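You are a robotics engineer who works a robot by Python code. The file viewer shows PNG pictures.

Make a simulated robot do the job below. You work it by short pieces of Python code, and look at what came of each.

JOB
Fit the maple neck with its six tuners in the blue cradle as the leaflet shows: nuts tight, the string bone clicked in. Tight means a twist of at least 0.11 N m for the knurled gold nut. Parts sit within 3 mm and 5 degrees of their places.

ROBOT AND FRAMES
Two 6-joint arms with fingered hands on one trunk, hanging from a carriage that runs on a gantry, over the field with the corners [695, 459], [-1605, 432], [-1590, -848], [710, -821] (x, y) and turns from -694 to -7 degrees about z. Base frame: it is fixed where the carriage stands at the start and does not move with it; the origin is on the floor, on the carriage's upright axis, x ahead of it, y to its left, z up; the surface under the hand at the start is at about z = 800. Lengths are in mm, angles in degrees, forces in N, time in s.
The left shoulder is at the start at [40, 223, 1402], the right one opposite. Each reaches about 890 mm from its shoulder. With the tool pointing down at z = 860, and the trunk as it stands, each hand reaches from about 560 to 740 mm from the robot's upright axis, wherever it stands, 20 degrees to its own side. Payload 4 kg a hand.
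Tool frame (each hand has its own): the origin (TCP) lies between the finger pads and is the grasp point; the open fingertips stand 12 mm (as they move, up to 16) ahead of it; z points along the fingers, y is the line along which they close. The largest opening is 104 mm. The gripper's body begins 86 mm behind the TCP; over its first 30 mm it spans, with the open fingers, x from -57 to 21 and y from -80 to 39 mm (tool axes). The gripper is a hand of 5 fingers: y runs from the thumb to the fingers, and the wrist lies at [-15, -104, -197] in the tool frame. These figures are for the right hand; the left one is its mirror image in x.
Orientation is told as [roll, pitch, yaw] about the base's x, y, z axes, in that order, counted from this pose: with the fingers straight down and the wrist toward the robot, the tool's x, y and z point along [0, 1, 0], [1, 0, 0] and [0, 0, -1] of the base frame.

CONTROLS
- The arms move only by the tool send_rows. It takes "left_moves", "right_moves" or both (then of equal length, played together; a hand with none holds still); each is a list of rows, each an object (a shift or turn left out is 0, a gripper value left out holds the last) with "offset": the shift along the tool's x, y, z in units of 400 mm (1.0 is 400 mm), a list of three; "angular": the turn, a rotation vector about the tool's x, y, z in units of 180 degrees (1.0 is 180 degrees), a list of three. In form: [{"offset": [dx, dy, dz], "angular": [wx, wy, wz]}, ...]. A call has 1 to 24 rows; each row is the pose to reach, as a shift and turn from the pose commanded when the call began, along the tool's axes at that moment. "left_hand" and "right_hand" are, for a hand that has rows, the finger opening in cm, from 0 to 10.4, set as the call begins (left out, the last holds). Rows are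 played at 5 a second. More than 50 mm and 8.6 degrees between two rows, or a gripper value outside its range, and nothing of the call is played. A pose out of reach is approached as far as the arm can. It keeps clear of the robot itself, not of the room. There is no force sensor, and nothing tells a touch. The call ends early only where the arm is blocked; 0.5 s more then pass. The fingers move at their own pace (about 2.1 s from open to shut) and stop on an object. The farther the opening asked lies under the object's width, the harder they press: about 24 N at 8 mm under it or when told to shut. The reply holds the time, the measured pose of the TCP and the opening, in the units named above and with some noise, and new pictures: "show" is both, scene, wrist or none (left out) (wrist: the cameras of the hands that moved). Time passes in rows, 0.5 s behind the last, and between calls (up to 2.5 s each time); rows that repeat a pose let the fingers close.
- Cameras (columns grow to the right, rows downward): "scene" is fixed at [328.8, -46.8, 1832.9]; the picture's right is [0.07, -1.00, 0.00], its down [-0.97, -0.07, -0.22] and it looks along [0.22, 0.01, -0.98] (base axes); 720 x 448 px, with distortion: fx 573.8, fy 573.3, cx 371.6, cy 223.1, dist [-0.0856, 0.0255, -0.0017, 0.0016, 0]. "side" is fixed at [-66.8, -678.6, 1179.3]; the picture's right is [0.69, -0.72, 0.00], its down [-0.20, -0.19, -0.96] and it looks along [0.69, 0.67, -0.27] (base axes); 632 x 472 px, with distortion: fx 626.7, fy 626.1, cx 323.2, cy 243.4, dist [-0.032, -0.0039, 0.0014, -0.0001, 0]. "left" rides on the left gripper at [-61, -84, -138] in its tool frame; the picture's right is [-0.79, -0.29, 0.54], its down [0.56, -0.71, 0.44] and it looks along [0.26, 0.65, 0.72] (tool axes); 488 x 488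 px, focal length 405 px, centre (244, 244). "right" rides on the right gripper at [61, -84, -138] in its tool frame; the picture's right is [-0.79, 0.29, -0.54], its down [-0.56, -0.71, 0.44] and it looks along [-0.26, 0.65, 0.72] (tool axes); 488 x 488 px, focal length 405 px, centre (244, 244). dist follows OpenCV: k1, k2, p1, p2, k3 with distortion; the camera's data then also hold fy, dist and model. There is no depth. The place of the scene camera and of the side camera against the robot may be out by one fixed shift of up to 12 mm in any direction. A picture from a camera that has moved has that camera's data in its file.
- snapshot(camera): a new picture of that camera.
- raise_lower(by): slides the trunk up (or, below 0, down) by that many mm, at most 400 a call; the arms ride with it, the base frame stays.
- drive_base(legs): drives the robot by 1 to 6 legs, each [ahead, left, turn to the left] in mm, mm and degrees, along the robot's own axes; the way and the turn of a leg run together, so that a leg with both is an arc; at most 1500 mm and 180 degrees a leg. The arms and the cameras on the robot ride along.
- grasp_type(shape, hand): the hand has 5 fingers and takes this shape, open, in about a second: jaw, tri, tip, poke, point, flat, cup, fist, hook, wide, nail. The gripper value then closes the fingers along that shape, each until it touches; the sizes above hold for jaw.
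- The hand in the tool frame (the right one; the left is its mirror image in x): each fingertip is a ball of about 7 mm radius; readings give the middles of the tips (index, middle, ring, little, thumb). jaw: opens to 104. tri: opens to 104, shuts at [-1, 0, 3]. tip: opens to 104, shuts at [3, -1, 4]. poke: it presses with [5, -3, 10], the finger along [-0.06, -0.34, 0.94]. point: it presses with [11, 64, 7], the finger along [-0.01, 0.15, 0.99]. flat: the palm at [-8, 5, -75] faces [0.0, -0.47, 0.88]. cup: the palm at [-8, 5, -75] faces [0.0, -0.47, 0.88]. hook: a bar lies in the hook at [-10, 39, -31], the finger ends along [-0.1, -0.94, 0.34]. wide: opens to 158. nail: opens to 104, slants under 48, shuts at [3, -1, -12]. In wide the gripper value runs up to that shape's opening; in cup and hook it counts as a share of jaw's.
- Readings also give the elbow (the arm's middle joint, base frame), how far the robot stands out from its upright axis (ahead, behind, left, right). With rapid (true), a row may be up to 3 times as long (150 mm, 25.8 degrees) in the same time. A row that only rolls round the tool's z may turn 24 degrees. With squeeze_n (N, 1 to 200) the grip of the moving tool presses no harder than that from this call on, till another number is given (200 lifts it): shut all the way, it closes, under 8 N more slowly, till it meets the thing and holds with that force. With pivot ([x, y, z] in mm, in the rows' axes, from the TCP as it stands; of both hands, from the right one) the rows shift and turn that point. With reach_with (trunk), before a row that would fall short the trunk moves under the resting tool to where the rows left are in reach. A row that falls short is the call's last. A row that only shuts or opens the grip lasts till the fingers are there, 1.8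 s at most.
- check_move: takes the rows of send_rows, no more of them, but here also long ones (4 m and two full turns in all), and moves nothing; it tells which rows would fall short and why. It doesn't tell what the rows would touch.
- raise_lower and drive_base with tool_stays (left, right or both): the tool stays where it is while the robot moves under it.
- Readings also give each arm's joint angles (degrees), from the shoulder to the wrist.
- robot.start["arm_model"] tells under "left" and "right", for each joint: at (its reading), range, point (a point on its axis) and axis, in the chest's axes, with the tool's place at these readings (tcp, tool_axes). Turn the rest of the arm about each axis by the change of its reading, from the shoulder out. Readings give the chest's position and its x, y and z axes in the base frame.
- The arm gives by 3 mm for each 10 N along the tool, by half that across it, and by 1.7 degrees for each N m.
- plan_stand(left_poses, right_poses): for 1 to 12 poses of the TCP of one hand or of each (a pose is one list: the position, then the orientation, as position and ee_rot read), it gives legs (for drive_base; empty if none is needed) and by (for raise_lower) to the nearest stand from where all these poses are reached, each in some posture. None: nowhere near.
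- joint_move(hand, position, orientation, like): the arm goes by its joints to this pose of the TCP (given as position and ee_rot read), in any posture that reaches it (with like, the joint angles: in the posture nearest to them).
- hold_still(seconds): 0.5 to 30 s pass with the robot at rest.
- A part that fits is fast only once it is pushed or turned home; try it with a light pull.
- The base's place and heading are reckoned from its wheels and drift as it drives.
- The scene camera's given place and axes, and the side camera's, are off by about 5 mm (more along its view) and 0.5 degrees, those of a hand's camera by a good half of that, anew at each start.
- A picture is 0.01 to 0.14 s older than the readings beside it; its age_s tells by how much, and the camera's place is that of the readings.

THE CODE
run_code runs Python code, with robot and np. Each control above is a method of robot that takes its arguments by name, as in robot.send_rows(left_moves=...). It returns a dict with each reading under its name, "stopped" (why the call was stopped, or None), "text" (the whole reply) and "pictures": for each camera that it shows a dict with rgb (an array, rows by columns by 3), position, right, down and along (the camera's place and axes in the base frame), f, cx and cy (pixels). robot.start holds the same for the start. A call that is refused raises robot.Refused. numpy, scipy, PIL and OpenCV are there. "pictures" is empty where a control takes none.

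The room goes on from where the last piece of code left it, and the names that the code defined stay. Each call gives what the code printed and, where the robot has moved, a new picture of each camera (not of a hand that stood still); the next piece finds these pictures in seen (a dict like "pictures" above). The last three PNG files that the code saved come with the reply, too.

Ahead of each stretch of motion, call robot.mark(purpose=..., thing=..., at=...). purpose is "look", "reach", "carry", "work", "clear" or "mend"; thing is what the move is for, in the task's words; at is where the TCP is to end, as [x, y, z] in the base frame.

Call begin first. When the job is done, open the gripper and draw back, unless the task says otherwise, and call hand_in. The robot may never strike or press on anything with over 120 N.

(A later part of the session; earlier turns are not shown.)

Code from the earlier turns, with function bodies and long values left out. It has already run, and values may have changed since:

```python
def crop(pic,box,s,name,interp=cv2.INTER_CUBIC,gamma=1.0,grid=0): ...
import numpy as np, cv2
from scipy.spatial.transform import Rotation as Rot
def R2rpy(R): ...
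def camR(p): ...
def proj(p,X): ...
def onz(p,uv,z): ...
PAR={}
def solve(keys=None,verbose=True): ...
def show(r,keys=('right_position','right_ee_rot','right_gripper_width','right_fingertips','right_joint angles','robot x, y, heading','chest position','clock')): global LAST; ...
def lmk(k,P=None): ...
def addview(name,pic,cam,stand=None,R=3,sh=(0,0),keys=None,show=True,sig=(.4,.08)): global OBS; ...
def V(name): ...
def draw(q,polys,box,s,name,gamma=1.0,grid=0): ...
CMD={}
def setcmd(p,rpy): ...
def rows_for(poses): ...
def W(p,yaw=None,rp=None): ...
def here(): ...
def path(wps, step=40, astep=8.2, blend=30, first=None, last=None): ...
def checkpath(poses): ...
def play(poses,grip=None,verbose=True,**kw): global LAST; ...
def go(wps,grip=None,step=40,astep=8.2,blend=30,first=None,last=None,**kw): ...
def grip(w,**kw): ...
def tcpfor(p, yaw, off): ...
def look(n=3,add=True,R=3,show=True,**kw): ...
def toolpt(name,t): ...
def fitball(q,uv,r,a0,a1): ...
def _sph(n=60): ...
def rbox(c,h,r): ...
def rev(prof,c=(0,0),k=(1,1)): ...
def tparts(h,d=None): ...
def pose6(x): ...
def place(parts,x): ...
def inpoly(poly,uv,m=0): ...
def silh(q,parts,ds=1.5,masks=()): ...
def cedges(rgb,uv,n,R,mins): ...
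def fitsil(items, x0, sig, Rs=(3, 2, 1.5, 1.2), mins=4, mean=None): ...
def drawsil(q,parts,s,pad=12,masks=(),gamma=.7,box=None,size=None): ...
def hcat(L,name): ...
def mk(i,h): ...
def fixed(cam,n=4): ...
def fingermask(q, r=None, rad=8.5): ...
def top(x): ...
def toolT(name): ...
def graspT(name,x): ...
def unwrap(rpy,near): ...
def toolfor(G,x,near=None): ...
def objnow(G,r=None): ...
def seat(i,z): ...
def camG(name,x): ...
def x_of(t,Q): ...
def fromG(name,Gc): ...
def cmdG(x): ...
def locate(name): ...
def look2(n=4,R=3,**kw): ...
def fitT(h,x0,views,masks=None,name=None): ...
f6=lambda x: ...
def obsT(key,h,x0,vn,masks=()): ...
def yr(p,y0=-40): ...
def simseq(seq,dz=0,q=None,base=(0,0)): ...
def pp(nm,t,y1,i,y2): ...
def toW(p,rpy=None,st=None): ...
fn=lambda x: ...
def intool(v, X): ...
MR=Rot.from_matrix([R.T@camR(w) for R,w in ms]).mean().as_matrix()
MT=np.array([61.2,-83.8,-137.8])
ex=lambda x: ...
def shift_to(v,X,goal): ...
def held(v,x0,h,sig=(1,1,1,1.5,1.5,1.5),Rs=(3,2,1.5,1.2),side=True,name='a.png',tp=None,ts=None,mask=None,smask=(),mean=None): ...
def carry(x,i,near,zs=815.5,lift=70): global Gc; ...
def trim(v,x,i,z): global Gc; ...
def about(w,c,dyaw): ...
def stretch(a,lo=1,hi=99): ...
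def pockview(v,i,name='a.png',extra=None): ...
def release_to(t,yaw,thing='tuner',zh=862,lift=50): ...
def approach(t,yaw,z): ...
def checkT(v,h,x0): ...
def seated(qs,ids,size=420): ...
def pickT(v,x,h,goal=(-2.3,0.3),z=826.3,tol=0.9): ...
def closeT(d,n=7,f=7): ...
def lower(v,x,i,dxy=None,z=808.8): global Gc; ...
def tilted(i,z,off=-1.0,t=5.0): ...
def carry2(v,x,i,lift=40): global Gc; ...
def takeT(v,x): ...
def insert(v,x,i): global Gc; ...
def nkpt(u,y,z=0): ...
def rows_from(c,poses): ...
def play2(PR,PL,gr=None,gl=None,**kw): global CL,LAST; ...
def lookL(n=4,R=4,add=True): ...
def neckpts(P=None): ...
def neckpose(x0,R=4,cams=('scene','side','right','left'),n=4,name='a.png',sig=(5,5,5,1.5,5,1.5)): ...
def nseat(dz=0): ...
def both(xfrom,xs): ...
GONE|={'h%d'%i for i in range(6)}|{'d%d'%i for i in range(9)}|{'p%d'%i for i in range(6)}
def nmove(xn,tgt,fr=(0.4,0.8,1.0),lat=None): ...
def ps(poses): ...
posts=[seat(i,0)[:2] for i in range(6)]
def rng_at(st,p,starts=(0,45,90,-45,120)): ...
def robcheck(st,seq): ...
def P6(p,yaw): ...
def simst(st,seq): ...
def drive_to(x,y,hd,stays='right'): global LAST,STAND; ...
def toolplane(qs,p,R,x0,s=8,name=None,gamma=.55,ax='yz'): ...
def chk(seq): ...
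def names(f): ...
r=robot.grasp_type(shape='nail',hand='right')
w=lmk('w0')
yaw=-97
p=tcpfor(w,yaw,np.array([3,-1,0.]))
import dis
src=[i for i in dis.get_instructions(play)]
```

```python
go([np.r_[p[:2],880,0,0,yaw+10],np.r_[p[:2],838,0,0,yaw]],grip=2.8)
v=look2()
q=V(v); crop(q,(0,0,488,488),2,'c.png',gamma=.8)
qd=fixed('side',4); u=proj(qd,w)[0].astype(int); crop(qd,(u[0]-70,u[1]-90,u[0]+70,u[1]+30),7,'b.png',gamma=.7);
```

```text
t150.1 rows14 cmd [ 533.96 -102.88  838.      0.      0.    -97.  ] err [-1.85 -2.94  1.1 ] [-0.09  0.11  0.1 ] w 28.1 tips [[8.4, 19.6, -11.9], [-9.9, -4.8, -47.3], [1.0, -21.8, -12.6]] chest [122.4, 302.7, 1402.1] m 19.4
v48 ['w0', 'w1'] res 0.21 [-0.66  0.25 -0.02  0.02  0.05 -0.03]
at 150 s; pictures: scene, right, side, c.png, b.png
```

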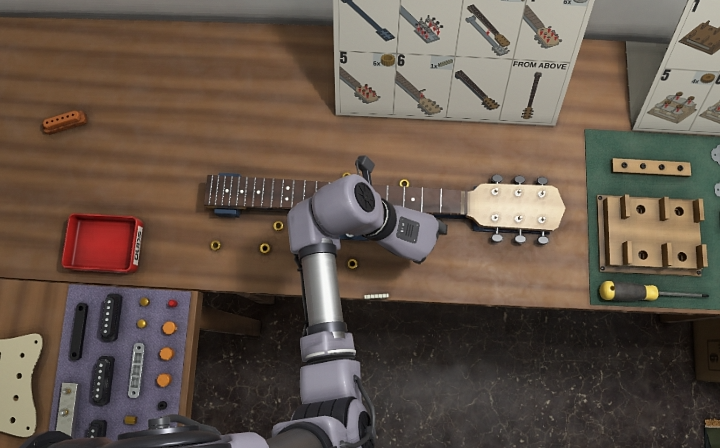

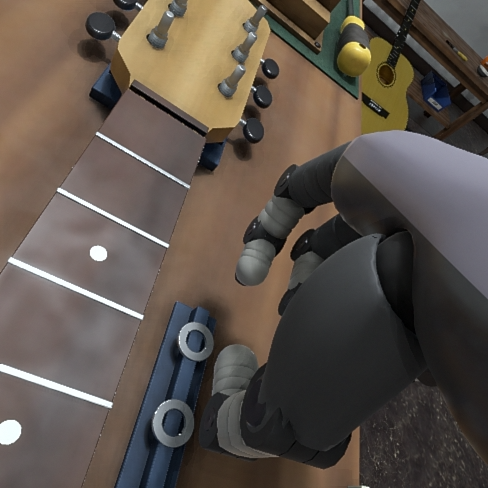

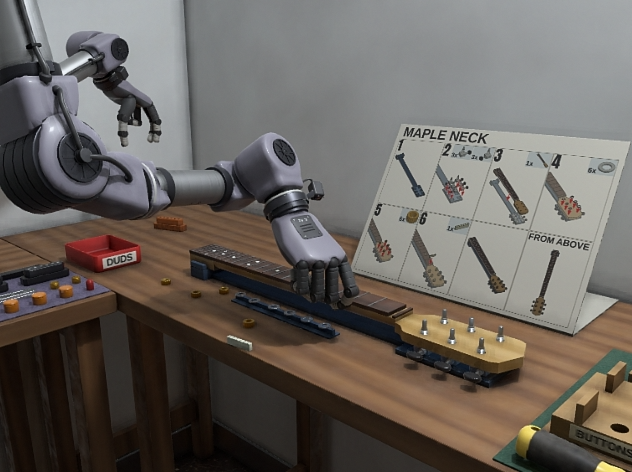

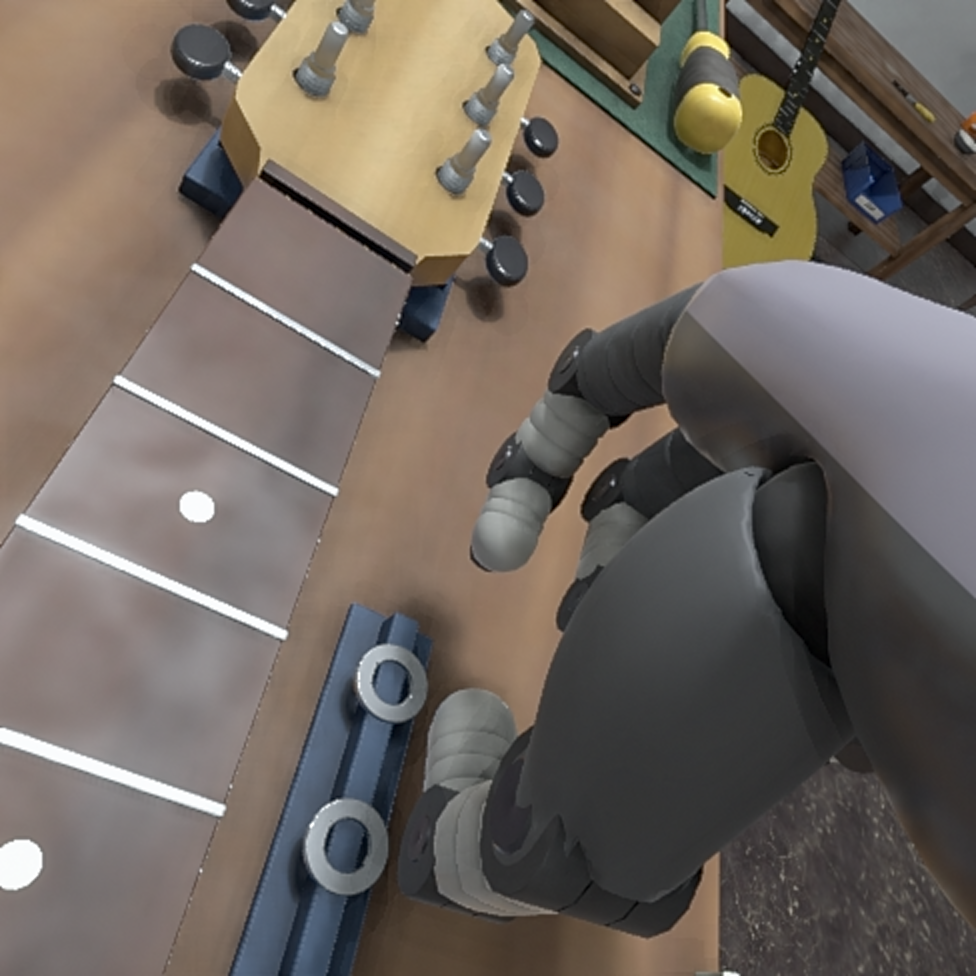

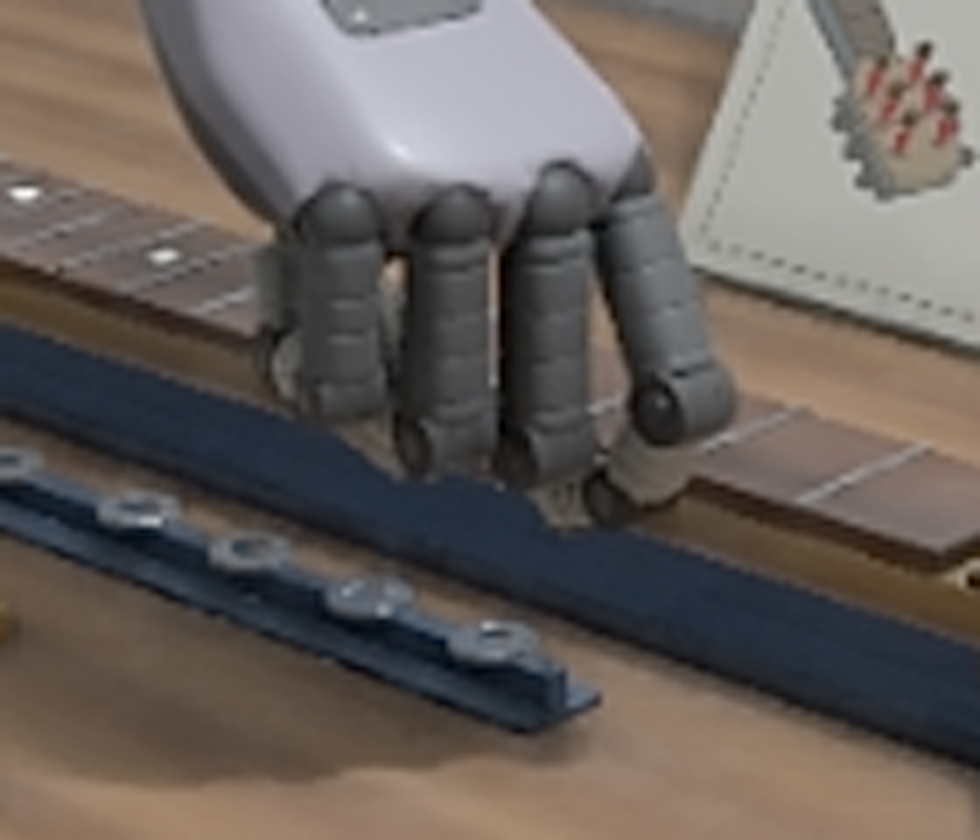

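```python
def rd(n=6):
    L=[robot.snapshot(camera='right') for i in range(n)]
    p=np.mean([r['right_position'] for r in L],0); e=np.mean([r['right_ee_rot'] for r in L],0); t=np.mean([r['right_fingertips'] for r in L],0)
    return toW(p),e,t,np.mean([r['right_gripper_width'] for r in L])
try:
    a=rd(); print(a, a[0]-CMD['p'])
except Exception as e: print('ERR',e, robot.snapshot(camera='right').keys())
print(intool(v,w),intool(v,lmk('w1')))
q=V(v); crop(q,(170,210,310,450),5,'c.png',gamma=.7);
```

```text
ERR 'right_position' dict_keys(['stopped', 'text', 'taken', 'pictures'])
[ 5.17 -1.57 26.35] [  0.36 -37.24  26.31]
at 150 s; pictures: c.png
```

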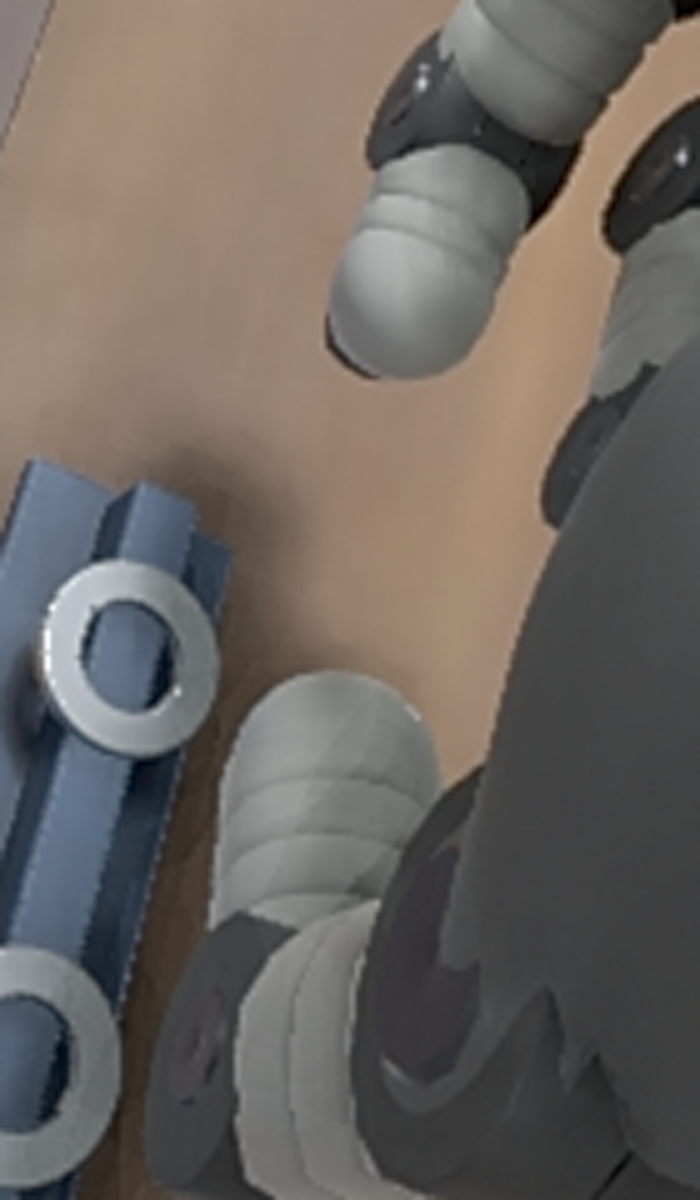

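```python
print('rail end',onz(q,(203,309.4),810))
robot.mark(purpose='reach',thing='washer',at=[float(CMD['p'][0]),float(CMD['p'][1]),805])
s=shift_to(v,w,np.array([4.3,-1.1]))
g=here()+s; g[2]=806; g[5]=-98
go([g],grip=2.4,last=5)
v=look2(); print(intool(v,w))
q=V(v); a=crop(q,(170,210,310,450),4,None,gamma=.7)
qd=fixed('side',4); u=proj(qd,w)[0].astype(int); b=crop(qd,(u[0]-45,u[1]-50,u[0]+45,u[1]+25),10,None,gamma=.7); hcat([a,b],'c.png')
```

```text
rail end [[ 536.82 -120.05  810.  ]]
in tool [ 5.17 -1.57 26.35] shift [0.92 0.36 0.  ]
t151.2 rows4 cmd [ 534.88 -102.52  806.      0.      0.    -98.  ] err [-1.17 -1.1   1.8 ] [-0.07  0.21 -0.  ] w 23.9 tips [[8.0, 18.4, -12.5], [-9.9, -4.8, -47.3], [0.8, -20.2, -12.7]] chest [122.4, 302.8, 1402.1] m 22.2
v49 ['w0'] res 0.14 [-1.08  0.46  0.3   0.02  0.07 -0.05]
[ 3.8  -0.63 -6.51]
at 151 s; pictures: scene, right, side, c.png
```

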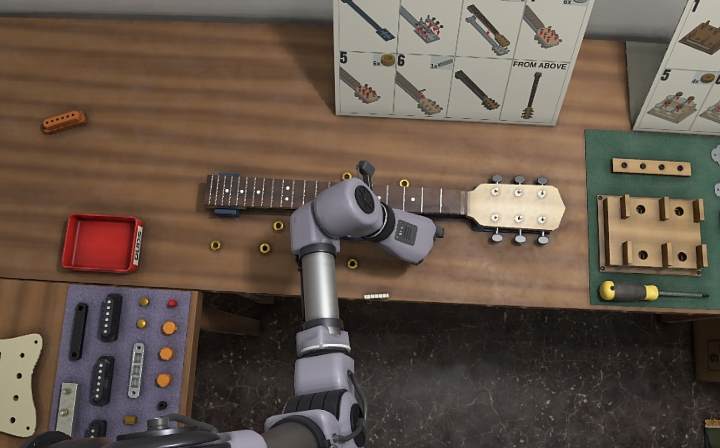

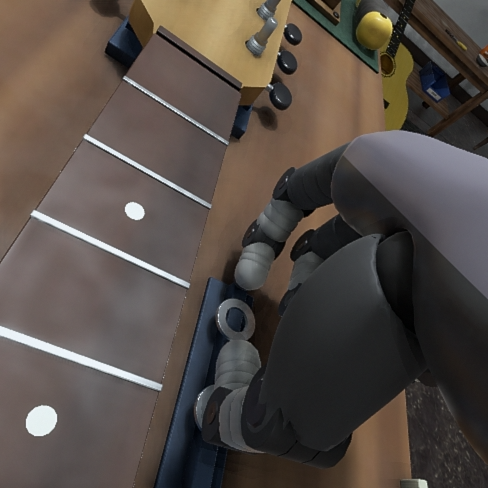

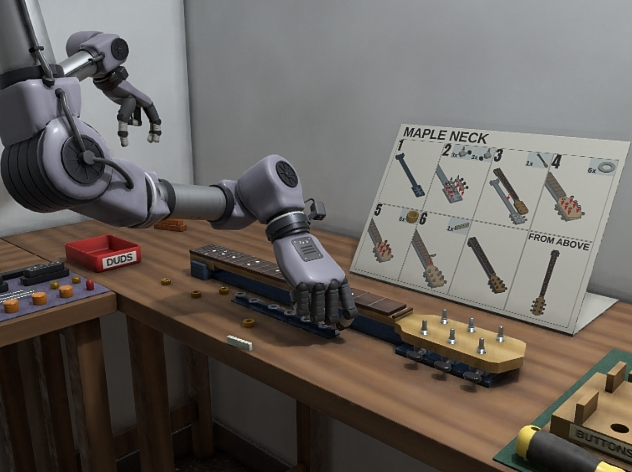

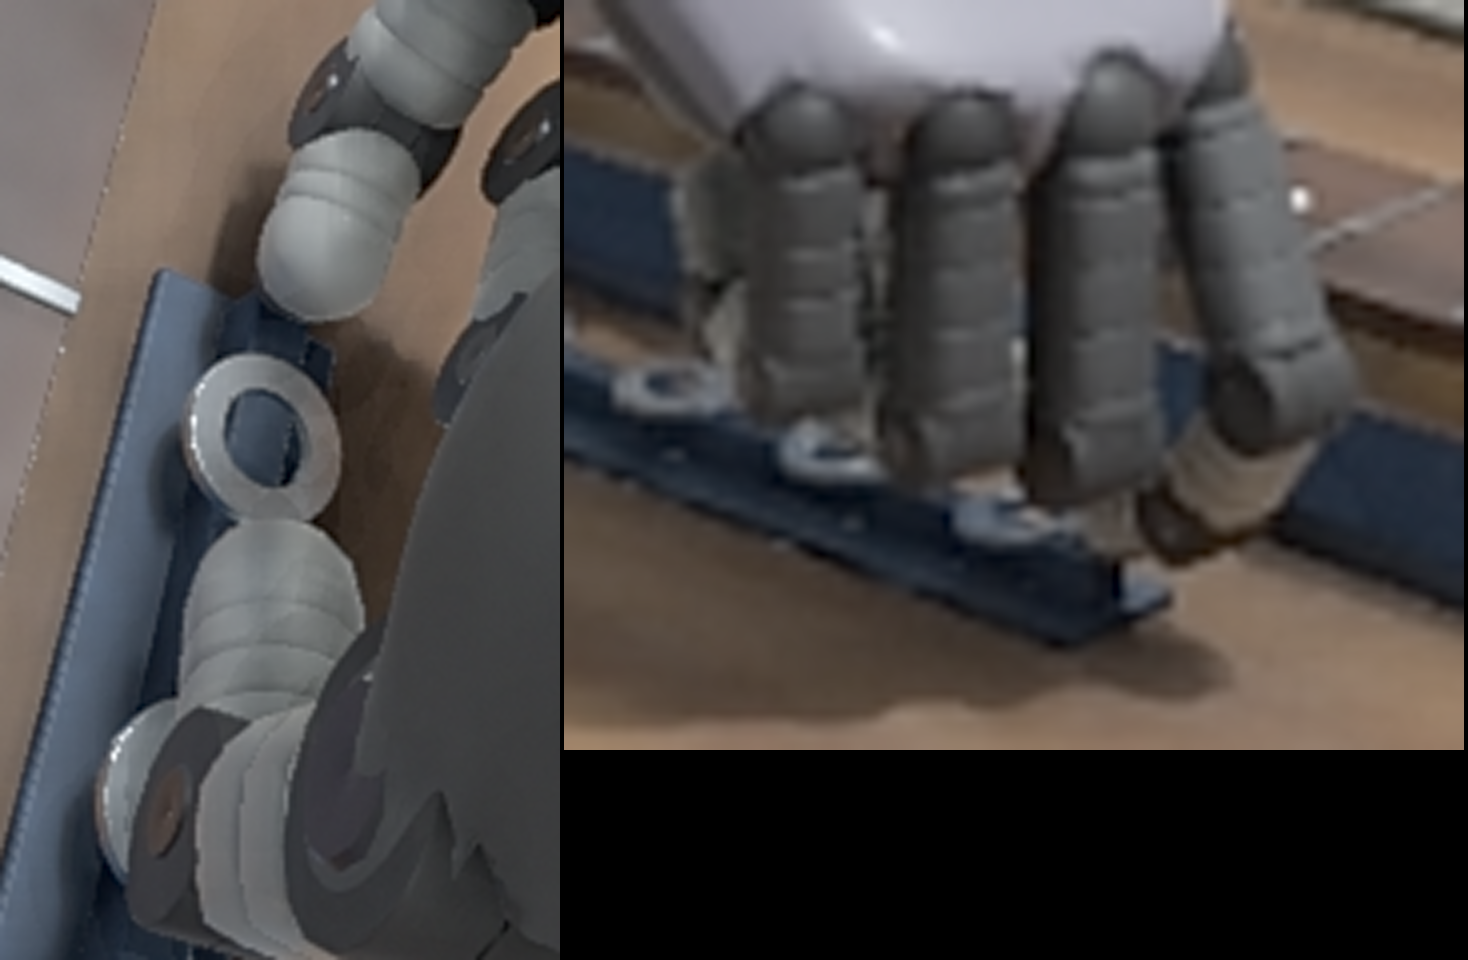

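```python
def rayT(uv):
    d=PAR['cam_right']; Rc=MR@Rot.from_rotvec(np.radians(d[3:])).as_matrix(); tc=MT+MR@d[:3]
    q=V(v); return tc,Rc@np.array([(uv[0]-q['cx'])/q['f'],(uv[1]-q['cy'])/q['f'],1])
def onT(uv,ax,val):
    o,d=rayT(uv); return o+d*(val-o[ax])/d[ax]
for x in (5,7,9,11): print(x,onT((213.8,411.3),0,x),'index DIP',onT((250.5,234),0,x+8))
print('index ball',onT((250.3,274),0,8),'thumb ball',onT((239,362),0,.8))
print(intool(v,lmk('w1')))
def tcp_of(v):
    q=V(v); d=PAR['cam_right']; Rc=MR@Rot.from_rotvec(np.radians(d[3:])).as_matrix(); tc=MT+MR@d[:3]
    R=camR(q)@Rc.T; return q['position']-R@tc,R
print(tcp_of(v)[0],R2rpy(tcp_of(v)[1]),CMD)
```

```text
5 [  5.   -41.28 -17.72] index DIP [13.   39.69 -9.75]
7 [  7.   -42.84 -22.1 ] index DIP [ 15.    34.48 -15.19]
9 [  9.   -44.39 -26.47] index DIP [ 17.    29.26 -20.64]
11 [ 11.   -45.95 -30.85] index DIP [ 19.    24.05 -26.08]
index ball [  8.    16.79 -13.98] thumb ball [  0.8  -20.74 -15.23]
[ -1.67 -36.21  -6.53]
[ 533.18 -102.34  806.22] [ -0.29  -0.08 -98.15] {'p': array([ 534.88, -102.52,  806.  ]), 'rpy': array([  0.,   0., -98.])}
at 151 s; pictures: none, as the robot has not moved
```

```python
g=here(); g[2]=803.2
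play([g])
grip(0,squeeze_n=5)
GONE.add('w0')
v=look(3,add=True,show=False); print(tcp_of(v)[0])
q=V(v); a=crop(q,(190,230,300,400),6,None,gamma=.7)
qd=fixed('side',4); u=proj(qd,w)[0].astype(int); b=crop(qd,(u[0]-35,u[1]-40,u[0]+35,u[1]+20),10,None,gamma=.7); hcat([a,b],'c.png')
```

```text
t151.7 rows1 cmd [ 534.88 -102.52  803.2     0.      0.    -98.  ] err [-0.07 -2.1   3.  ] [-0.09  0.11 -0.  ] w 24.3 tips [[8.0, 18.4, -12.5], [-9.9, -4.8, -47.3], [1.0, -20.0, -13.8]] chest [122.5, 302.6, 1402.2] m 25.7
t152.4 rows1 cmd [ 534.88 -102.52  803.2     0.      0.    -98.  ] err [-0.17 -1.2   2.3 ] [-0.2   0.03 -0.  ] w 15.7 tips [[7.0, 11.4, -11.7], [-9.9, -4.8, -47.3], [0.9, -15.0, -13.0]] chest [122.6, 302.6, 1402.1] m 25.7
[ 535.56 -102.81  805.57]
at 152 s; pictures: scene, right, side, c.png
```

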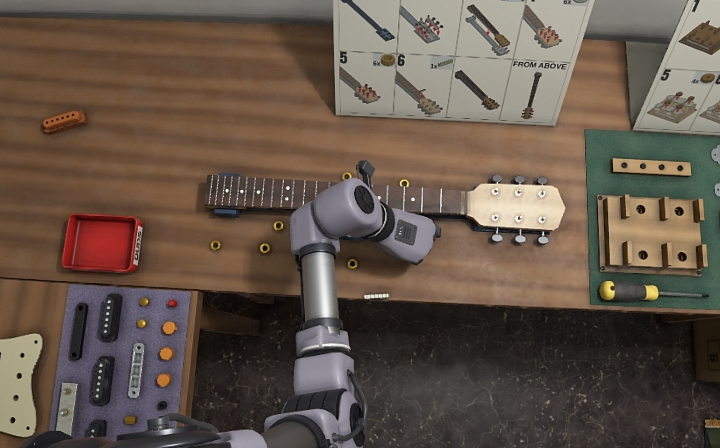

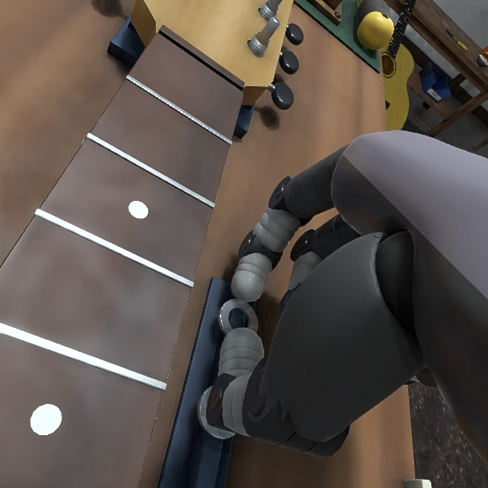

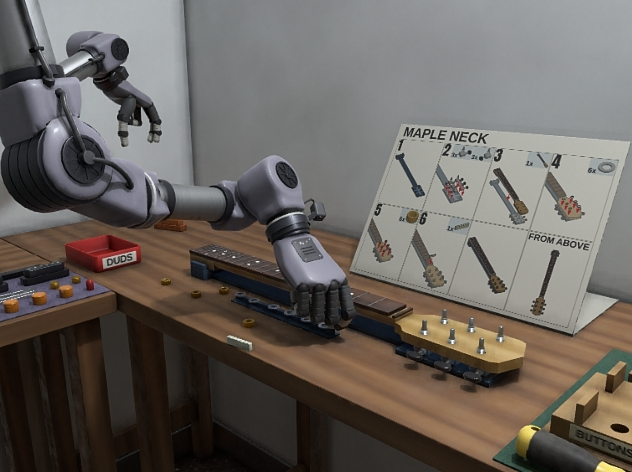

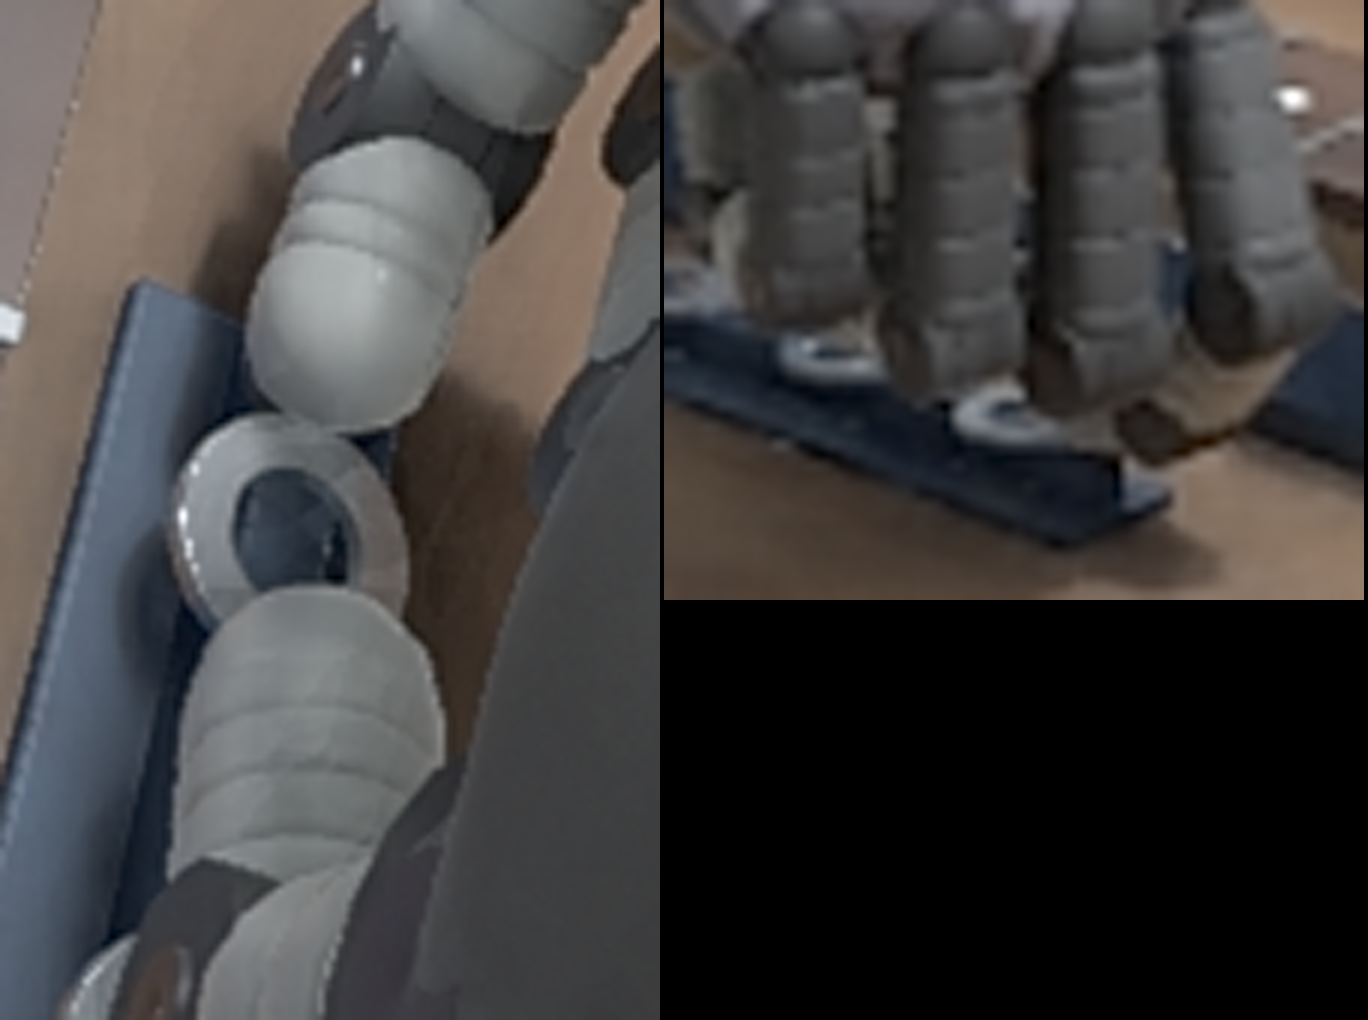

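```python
robot.mark(purpose='carry',thing='washer',at=[535,-102,850])
g=here(); play([np.r_[g[:2],z,g[3:]] for z in (811,819,827,838,852)])
v=look2(); print(tcp_of(v)[0])
q=V(v); a=crop(q,(190,230,300,400),6,None,gamma=.7)
qd=fixed('side',6); u=proj(qd,tcp_of(v)[0])[0].astype(int); b=crop(qd,(u[0]-35,u[1]-40,u[0]+35,u[1]+20),10,None,gamma=.7); hcat([a,b],'c.png')
```

```text
t153.8 rows5 cmd [ 534.88 -102.52  852.      0.      0.    -98.  ] err [-2.07  0.8   1.6 ] [-0.09  0.11  0.1 ] w 11.8 tips [[6.1, 10.9, -12.2], [-9.8, -3.5, -56.7], [0.1, -16.4, -12.2]] chest [122.4, 302.7, 1402.1] m 17.2
v51 [] res None [0. 0. 0. 0. 0. 0.]
[ 533.93 -100.83  853.25]
at 154 s; pictures: scene, right, side, c.png
```

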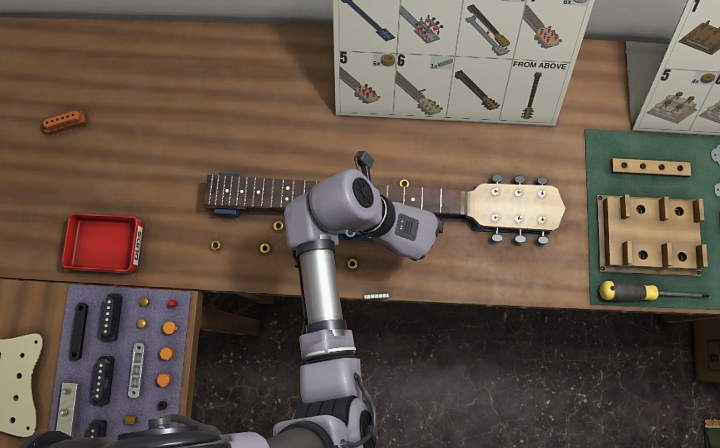

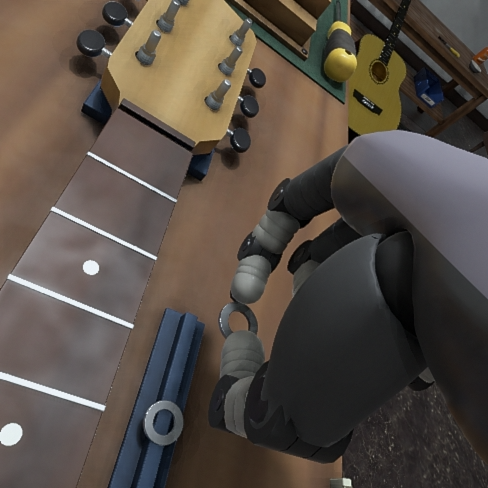

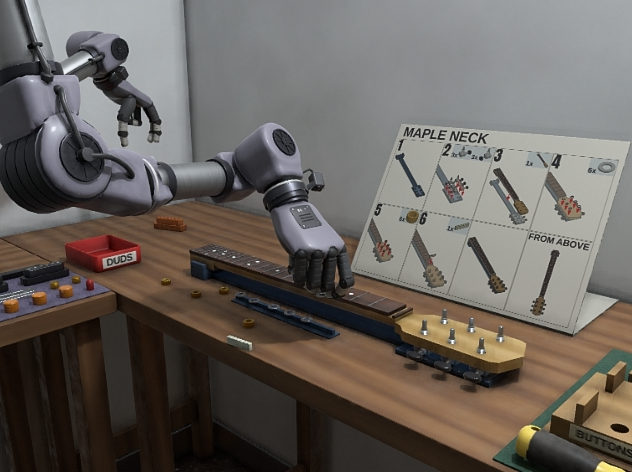

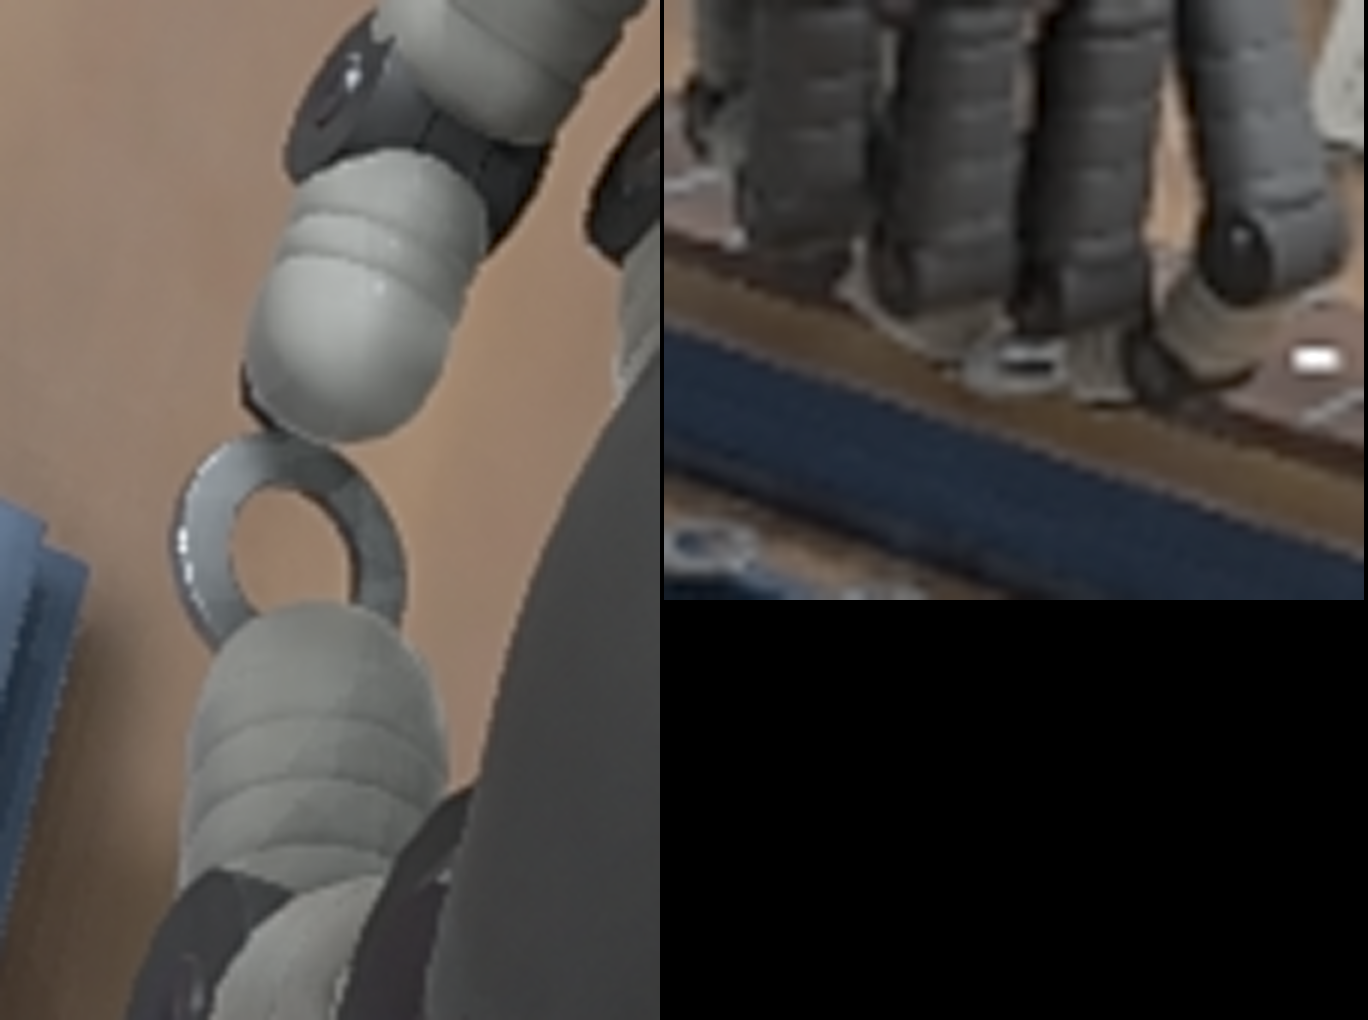

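```python
from scipy.optimize import least_squares
from scipy.ndimage import map_coordinates, gaussian_filter
def ced(rgb,uv,n,R):
    t=np.arange(-R-1,R+1.01,.25); P=uv[:,None,:]+t[None,:,None]*n[:,None,:]
    I=np.stack([map_coordinates(rgb[...,c],[P[...,1],P[...,0]],order=1,mode='nearest') for c in range(3)],-1)
    G=np.linalg.norm(I[:,4:]-I[:,:-4],axis=-1); tt=t[2:-2]
    Gw=G*np.exp(-.5*(tt/(1.2*R))**2); k=np.argmax(Gw[:,1:-1],1)+1; i=np.arange(len(k))
    a,b,c=G[i,k-1],G[i,k],G[i,k+1]; ok=(b>=a)&(b>=c); d=np.where(ok,(a-c)/(2*(a-2*b+c)-1e-9),0)
    return tt[k]+.25*d,np.where(ok,b,0)
def rings(q,x,spec,N=72):
    # spec: (radius, height, 'far'|'near'|'all') circles round the part's axis; ('side',r,z0,z1) silhouette lines
    t,Q=pose6(x); c=Q.T@(q['position']-t); a0=np.arctan2(c[1],c[0]); L=[];T=[]
    for s in spec:
        if s[0]=='side':
            _,r,z0,z1=s; da=np.arccos(r/np.hypot(*c[:2]))
            for a in (a0+da,a0-da):
                z=np.linspace(z0,z1,max(3,int(abs(z1-z0)*1.3))); L.append(np.c_[np.full(len(z),r*np.cos(a)),np.full(len(z),r*np.sin(a)),z]); T.append(np.tile([0,0,1.],(len(z),1)))
        else:
            r,z,wh=s[:3]; lim=s[3] if len(s)>3 else 85; n=max(12,int(r*7)); a=np.linspace(-180,180,n,endpoint=False)+180/n
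            m={'all':np.abs(a)<999,'near':np.abs(a)<lim,'far':np.abs(a)>180-lim}[wh]; a=np.radians(a[m])+a0
            L.append(np.c_[r*np.cos(a),r*np.sin(a),np.full(len(a),z)]); T.append(np.c_[-np.sin(a),np.cos(a),0*a])
    return np.vstack(L),np.vstack(T)
def fitr(items,x0,sig,Rs=(4,2.5,1.5,1.2),mins=8,mean=None):
    # items: (view, spec, mask function or None)
    x=np.array(x0,float); m0=x.copy() if mean is None else np.array(mean,float); sig=np.array(sig,float)
    for R in Rs:
        D=[]
        for q,spec,mk in items:
            rgb=gaussian_filter(np.asarray(q['rgb'],np.float32),(.5,.5,0)); L,T=rings(q,x,spec); t,Q=pose6(x); X=t+L@Q.T
            uv=proj(q,X); d=proj(q,X+.1*T@Q.T)-uv; n=np.c_[-d[:,1],d[:,0]]; n/=np.linalg.norm(n,axis=1)[:,None]
            off,s=ced(rgb,uv,n,R if q['cam'] in('right','left') else max(1,R*.5)); ok=(s>mins)&(uv.min(1)>2)&(uv[:,0]<rgb.shape[1]-3)&(uv[:,1]<rgb.shape[0]-3)
            if mk is not None: ok&=~mk(uv)
            D.append((q,L[ok],(uv+off[:,None]*n)[ok],n[ok]))
        def res(x):
            t,Q=pose6(x); e=np.concatenate([((proj(q,t+L@Q.T)-U)*n).sum(1) for q,L,U,n in D if len(L)])/.5
            return np.r_[np.sign(e)*np.sqrt(np.log1p(e*e)),(x-m0)/sig]
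        s=least_squares(res,x,method='lm',max_nfev=200); x=s.x
    sd=np.sqrt(np.diag(np.linalg.inv(s.jac.T@s.jac))); e=s.fun[:-6]
    return x,sd,(len(e),round(float(np.median(np.sqrt(np.expm1(e*e))*.5)),2))
def drawr(q,L,box,s,gamma=.7):
    a=crop(q,box,s,None,gamma=gamma)
    for x,spec,mk in L:
        P,T=rings(q,x,spec); t,Q=pose6(x); uv=proj(q,t+P@Q.T)
        if mk is not None: uv=uv[~mk(uv)]
        for u in uv: cv2.circle(a,(int(((u[0]-box[0]+.5)*s-.5)*16),int(((u[1]-box[1]+.5)*s-.5)*16)),18,(255,0,0),-1,cv2.LINE_AA,4)
    return a
def WS(h=2.5,ri=5.3,ro=9): return [(ro,0,'far'),(ro,-h,'near'),(ri,0,'near',75),(ri,-h,'far',65)]
def mnail(uv): return (np.hypot(*(uv-[246,286]).T)<20)|(np.hypot(*(uv-[242,352]).T)<24.5)|(np.hypot(*(uv-[235,298]).T)<6)|(uv[:,1]>350)|(uv[:,0]>268)
q=V('v48')
for h in (1.5,2,2.5,3):
    for ri in (5.3,5.5):
        x,sd,e=fitr([(V(n),WS(h,ri),None) for n in ('v48',)],np.r_[lmk('w1'),0,0,0],[2,2,.01,.01,.01,1]); print(h,ri,x[:3],e)
q=V(v); t,R=tcp_of(v)
x0=np.r_[t+R@[3.2,-2.5,-6.5],0,0,0]
xw,sd,e=fitr([(q,WS(),mnail)],x0,[3,3,1,10,10,1]); print(xw,sd,e,intool(v,xw[:3]))
a=drawr(q,[(xw,WS(),mnail)],(205,285,275,355),10); b=drawr(V('v48'),[(x,WS(3,5.5),None)],(138,388,208,458),10); hcat([a,b],'c.png')
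```

```text
1.5 5.3 [536.49 -66.29 812.72] (57, 0.25)
1.5 5.5 [536.36 -66.38 812.72] (66, 0.23)
2 5.3 [536.47 -66.21 812.72] (57, 0.17)
2 5.5 [536.42 -66.28 812.72] (64, 0.18)
2.5 5.3 [536.46 -66.23 812.72] (57, 0.21)
2.5 5.5 [536.41 -66.27 812.72] (57, 0.18)
3 5.3 [536.44 -66.22 812.72] (51, 0.21)
3 5.5 [536.41 -66.27 812.72] (57, 0.18)
[ 535.45 -100.53  859.75    0.5    -6.68    0.02] [0.46 0.58 0.93 1.94 1.22 1.  ] (29, 0.28) [ 1.46 -0.49 -6.5 ]
at 154 s; pictures: c.png
```

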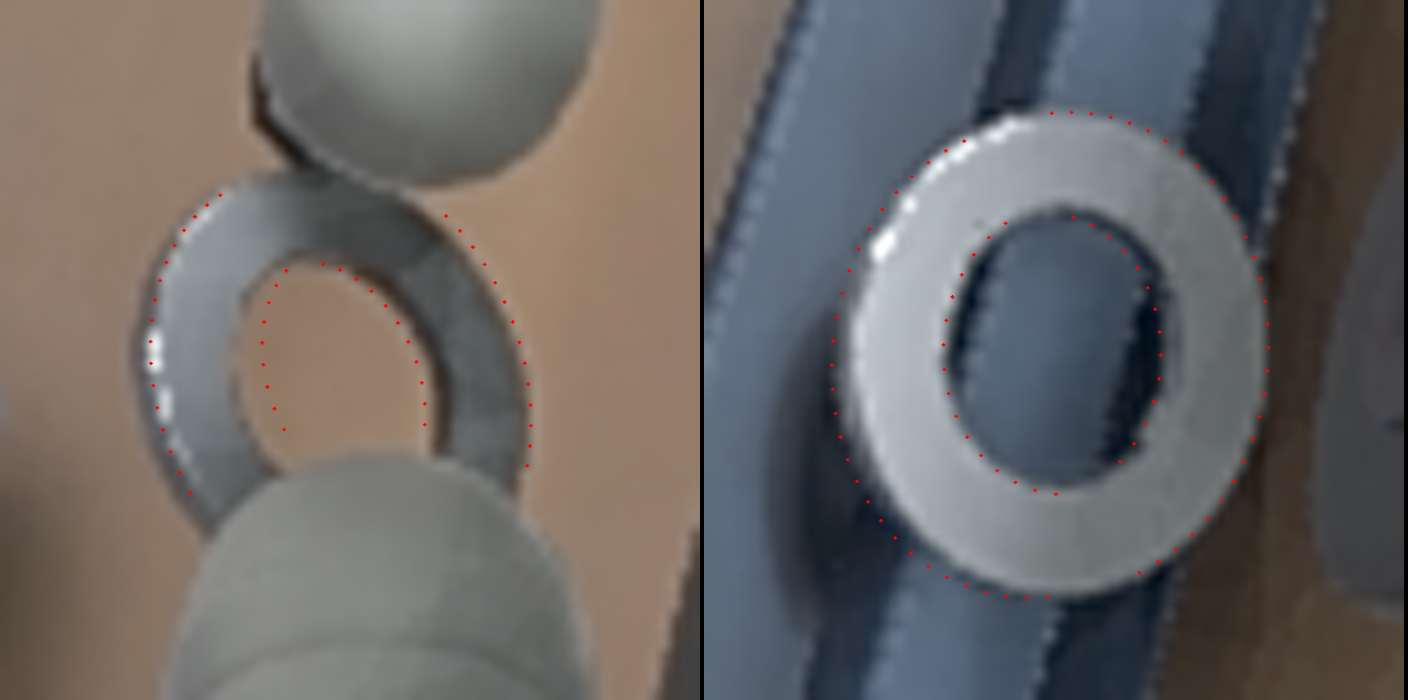

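```python
def score(q,x,spec,mk):
    rgb=gaussian_filter(np.asarray(q['rgb'],np.float32),(.5,.5,0)); L,T=rings(q,x,spec); t,Q=pose6(x); X=t+L@Q.T
    uv=proj(q,X); d=proj(q,X+.1*T@Q.T)-uv; n=np.c_[-d[:,1],d[:,0]]; n/=np.linalg.norm(n,axis=1)[:,None]
    ok=np.ones(len(uv),bool) if mk is None else ~mk(uv)
    f=lambda P:np.stack([map_coordinates(rgb[...,c],[P[:,1],P[:,0]],order=1,mode='nearest') for c in range(3)],-1)
    return np.sqrt(np.minimum(np.linalg.norm(f(uv+.7*n)-f(uv-.7*n),axis=1),60))[ok].mean()
def wfit(v,h=1.8,ri=5.45,z0=-6.5,sz=1,st=10,pr=True):
    q=V(v); t,R=tcp_of(v); C=[]
    for dx in np.arange(-3,3.1,.5):
        for dy in np.arange(-3,3.1,.5):
            x=np.r_[t+R@[3.2+dx,-1.5+dy,z0],0,0,0]; C.append((score(q,x,WS(h,ri),mnail),x))
    C.sort(key=lambda c:-c[0]); best=None
    for s,x0 in C[:3]:
        x,sd,e=fitr([(q,WS(h,ri),mnail)],x0,[3,3,sz,st,st,1],Rs=(2.5,1.5,1.2),mins=5); s=score(q,x,WS(h,ri),mnail)
        if best is None or s>best[0]: best=(s,x,sd,e)
    if pr: print('washer',best[1][:5],best[2][:5],best[3],round(best[0],2),'in tool',intool(v,best[1][:3]))
    return best[1]
for h in (1.2,1.5,1.8,2.1):
    for ri in (5.3,5.5): print(h,ri,end=' '); xw=wfit(v,h,ri)
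xw=wfit(v,1.5,5.4)
a=drawr(V(v),[(xw,WS(1.5,5.4),mnail)],(205,285,275,355),10)
PS=[('side',3,-1,-11.5),(3,0,'far'),('side',5,-14,-18)]
b=drawr(V(v),[(np.r_[posts[i][:2],852.4,0,0,0],PS,None) for i in range(6)],(125,0,265,120),6); hcat([a,b],'c.png')
```

```text
1.2 5.3 washer [535.97 -99.92 859.78   2.1   -2.17] [0.46 0.56 0.93 1.28 1.15] (37, 0.24) 6.93 in tool [ 1.88 -1.17 -6.54]
1.2 5.5 washer [536.05 -99.84 859.81   0.33  -2.27] [0.47 0.58 0.94 1.47 1.22] (36, 0.28) 6.82 in tool [ 1.95 -1.26 -6.57]
1.5 5.3 washer [ 535.82 -100.07  859.7     1.67   -3.32] [0.46 0.55 0.93 1.19 1.07] (41, 0.14) 6.86 in tool [ 1.75 -1.   -6.46]
1.5 5.5 washer [ 535.9  -100.    859.78    2.06   -3.12] [0.46 0.56 0.92 1.28 1.12] (42, 0.23) 6.93 in tool [ 1.82 -1.08 -6.53]
1.8 5.3 washer [ 535.64 -100.39  859.52    2.71   -3.56] [0.45 0.55 0.91 1.16 1.03] (39, 0.14) 6.79 in tool [ 1.62 -0.65 -6.28]
1.8 5.5 washer [ 535.73 -100.34  859.57    3.25   -2.89] [0.45 0.57 0.92 1.44 1.2 ] (40, 0.17) 6.8 in tool [ 1.71 -0.72 -6.32]
2.1 5.3 washer [ 535.42 -100.74  859.28    3.56   -4.21] [0.45 0.56 0.91 1.26 1.09] (38, 0.23) 6.72 in tool [ 1.46 -0.28 -6.03]
2.1 5.5 washer [ 535.64 -100.03  859.44   -1.99   -3.92] [0.44 0.54 0.91 1.32 1.22] (39, 0.3) 6.64 in tool [ 1.57 -1.01 -6.2 ]
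washer [ 535.85 -100.1   859.73    2.11   -3.02] [0.46 0.56 0.93 1.21 1.12] (36, 0.18) 6.9 in tool [ 1.79 -0.97 -6.48]
at 154 s; pictures: c.png
```

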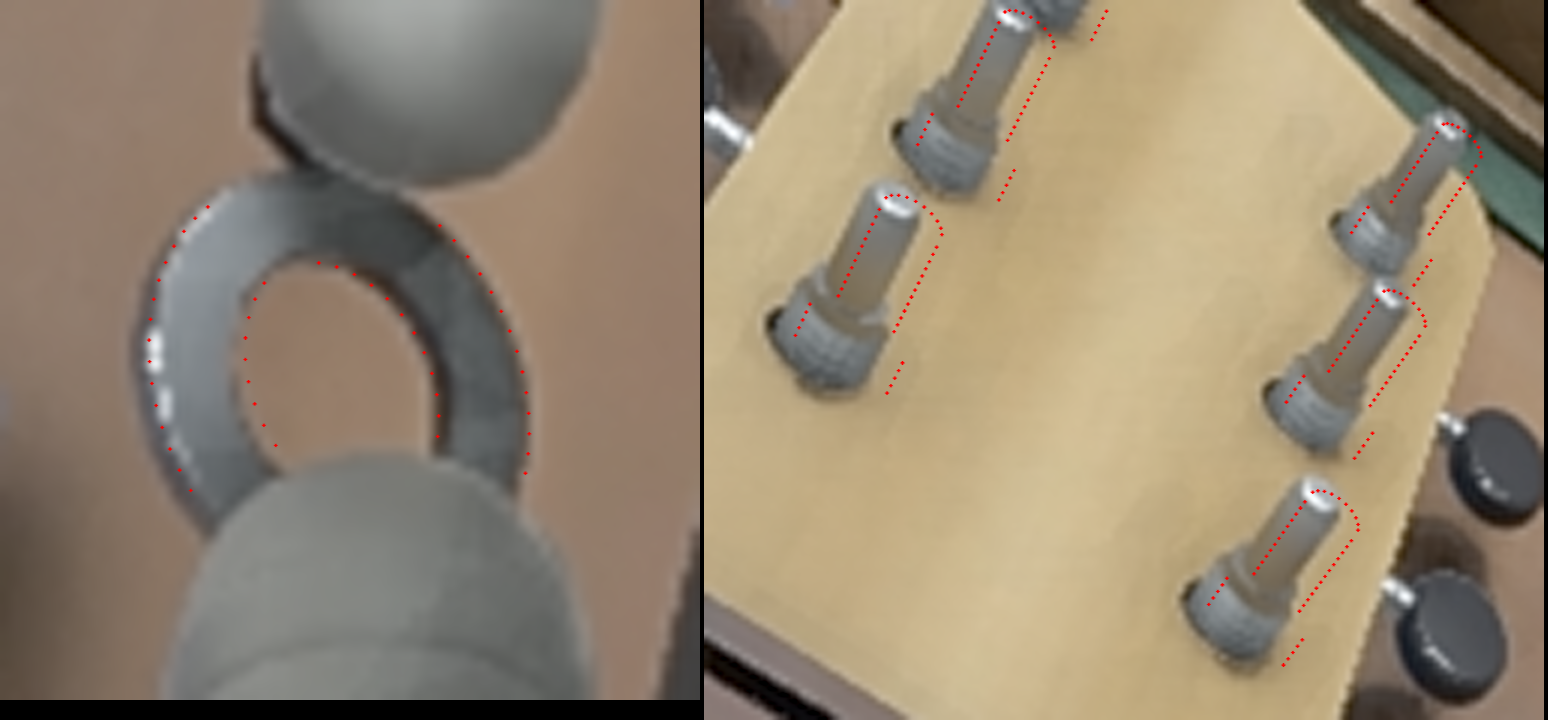

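```python
def chroma(q,k=1.6,ky=.6):
    a=np.asarray(q['rgb'],np.float32); Y=np.minimum(a.mean(2),190)
    return dict(q,rgb=np.stack([ky*1.7*Y,k*(a[...,0]-a[...,2]),k*(a[...,0]+a[...,2]-2*a[...,1])*.5],-1))
def wfit(v,h=1.8,ri=5.4,z0=-6.5,sz=1,st=10,pr=True,mk=None):
    q=chroma(V(v)); t,R=tcp_of(v); C=[]; mk=mk or mnail
    for dx in np.arange(-3,3.1,.5):
        for dy in np.arange(-3,3.1,.5):
            x=np.r_[t+R@[3.2+dx,-1.5+dy,z0],0,0,0]; C.append((score(q,x,WS(h,ri),mk),x))
    C.sort(key=lambda c:-c[0]); best=None
    for s,x0 in C[:4]:
        x,sd,e=fitr([(q,WS(h,ri),mk)],x0,[3,3,sz,st,st,1],Rs=(2.5,1.5,1.2),mins=5); s=score(q,x,WS(h,ri),mk)
        if best is None or s>best[0]: best=(s,x,sd,e)
    if pr: print('washer',best[1][:5],best[3],round(best[0],2),'in tool',intool(v,best[1][:3]))
    return best[1]
for h in (1.5,2,2.5): xw=wfit(v,h)
xw=wfit(v,2); off=intool(v,xw[:3]); a=drawr(V(v),[(xw,WS(2,5.4),mnail)],(205,285,275,355),8)
i=2; yaw=-60
p=tcpfor(np.r_[posts[i][:2],0],yaw,np.r_[off[:2],0])
robot.mark(purpose='carry',thing='washer',at=[float(p[0]),float(p[1]),852])
g=here()
go([np.r_[g[:2]+[8,-25],872,0,0,-94],np.r_[p[:2]+[-3,8],870,0,0,yaw],np.r_[p[:2],852,0,0,yaw]],last=6)
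v=look2(); xw=wfit(v,2)
b=drawr(V(v),[(xw,WS(2,5.4),mnail),(np.r_[posts[i][:2],852.4,0,0,0],PS,None)],(180,275,290,385),8); hcat([a,b],'c.png')
```

```text
washer [536.11 -99.52 859.94  -2.19  -2.85] (42, 0.19) 6.87 in tool [ 1.96 -1.58 -6.7 ]
washer [ 535.77 -100.15  859.21   -1.69   -1.28] (41, 0.21) 6.77 in tool [ 1.72 -0.91 -5.97]
washer [ 535.48 -100.25  859.5    -4.06   -5.56] (28, 0.29) 6.21 in tool [ 1.45 -0.77 -6.25]
washer [ 535.77 -100.15  859.21   -1.69   -1.28] (41, 0.21) 6.77 in tool [ 1.72 -0.91 -5.97]
t156.3 rows11 cmd [ 619.37 -335.01  852.      0.      0.    -60.  ] err [-1.67  0.65  0.5 ] [ 0.25  0.37 -0.3 ] w 11.8 tips [[6.1, 10.9, -12.2], [-9.8, -3.5, -56.7], [0.1, -16.4, -12.2]] chest [122.5, 302.9, 1402.1] m 17.3
v52 [] res None [0. 0. 0. 0. 0. 0.]
washer [ 618.21 -333.83  858.55    0.75    0.37] (35, 0.12) 5.02 in tool [ 2.21 -1.2  -6.36]
at 156 s; pictures: scene, right, side, c.png
```

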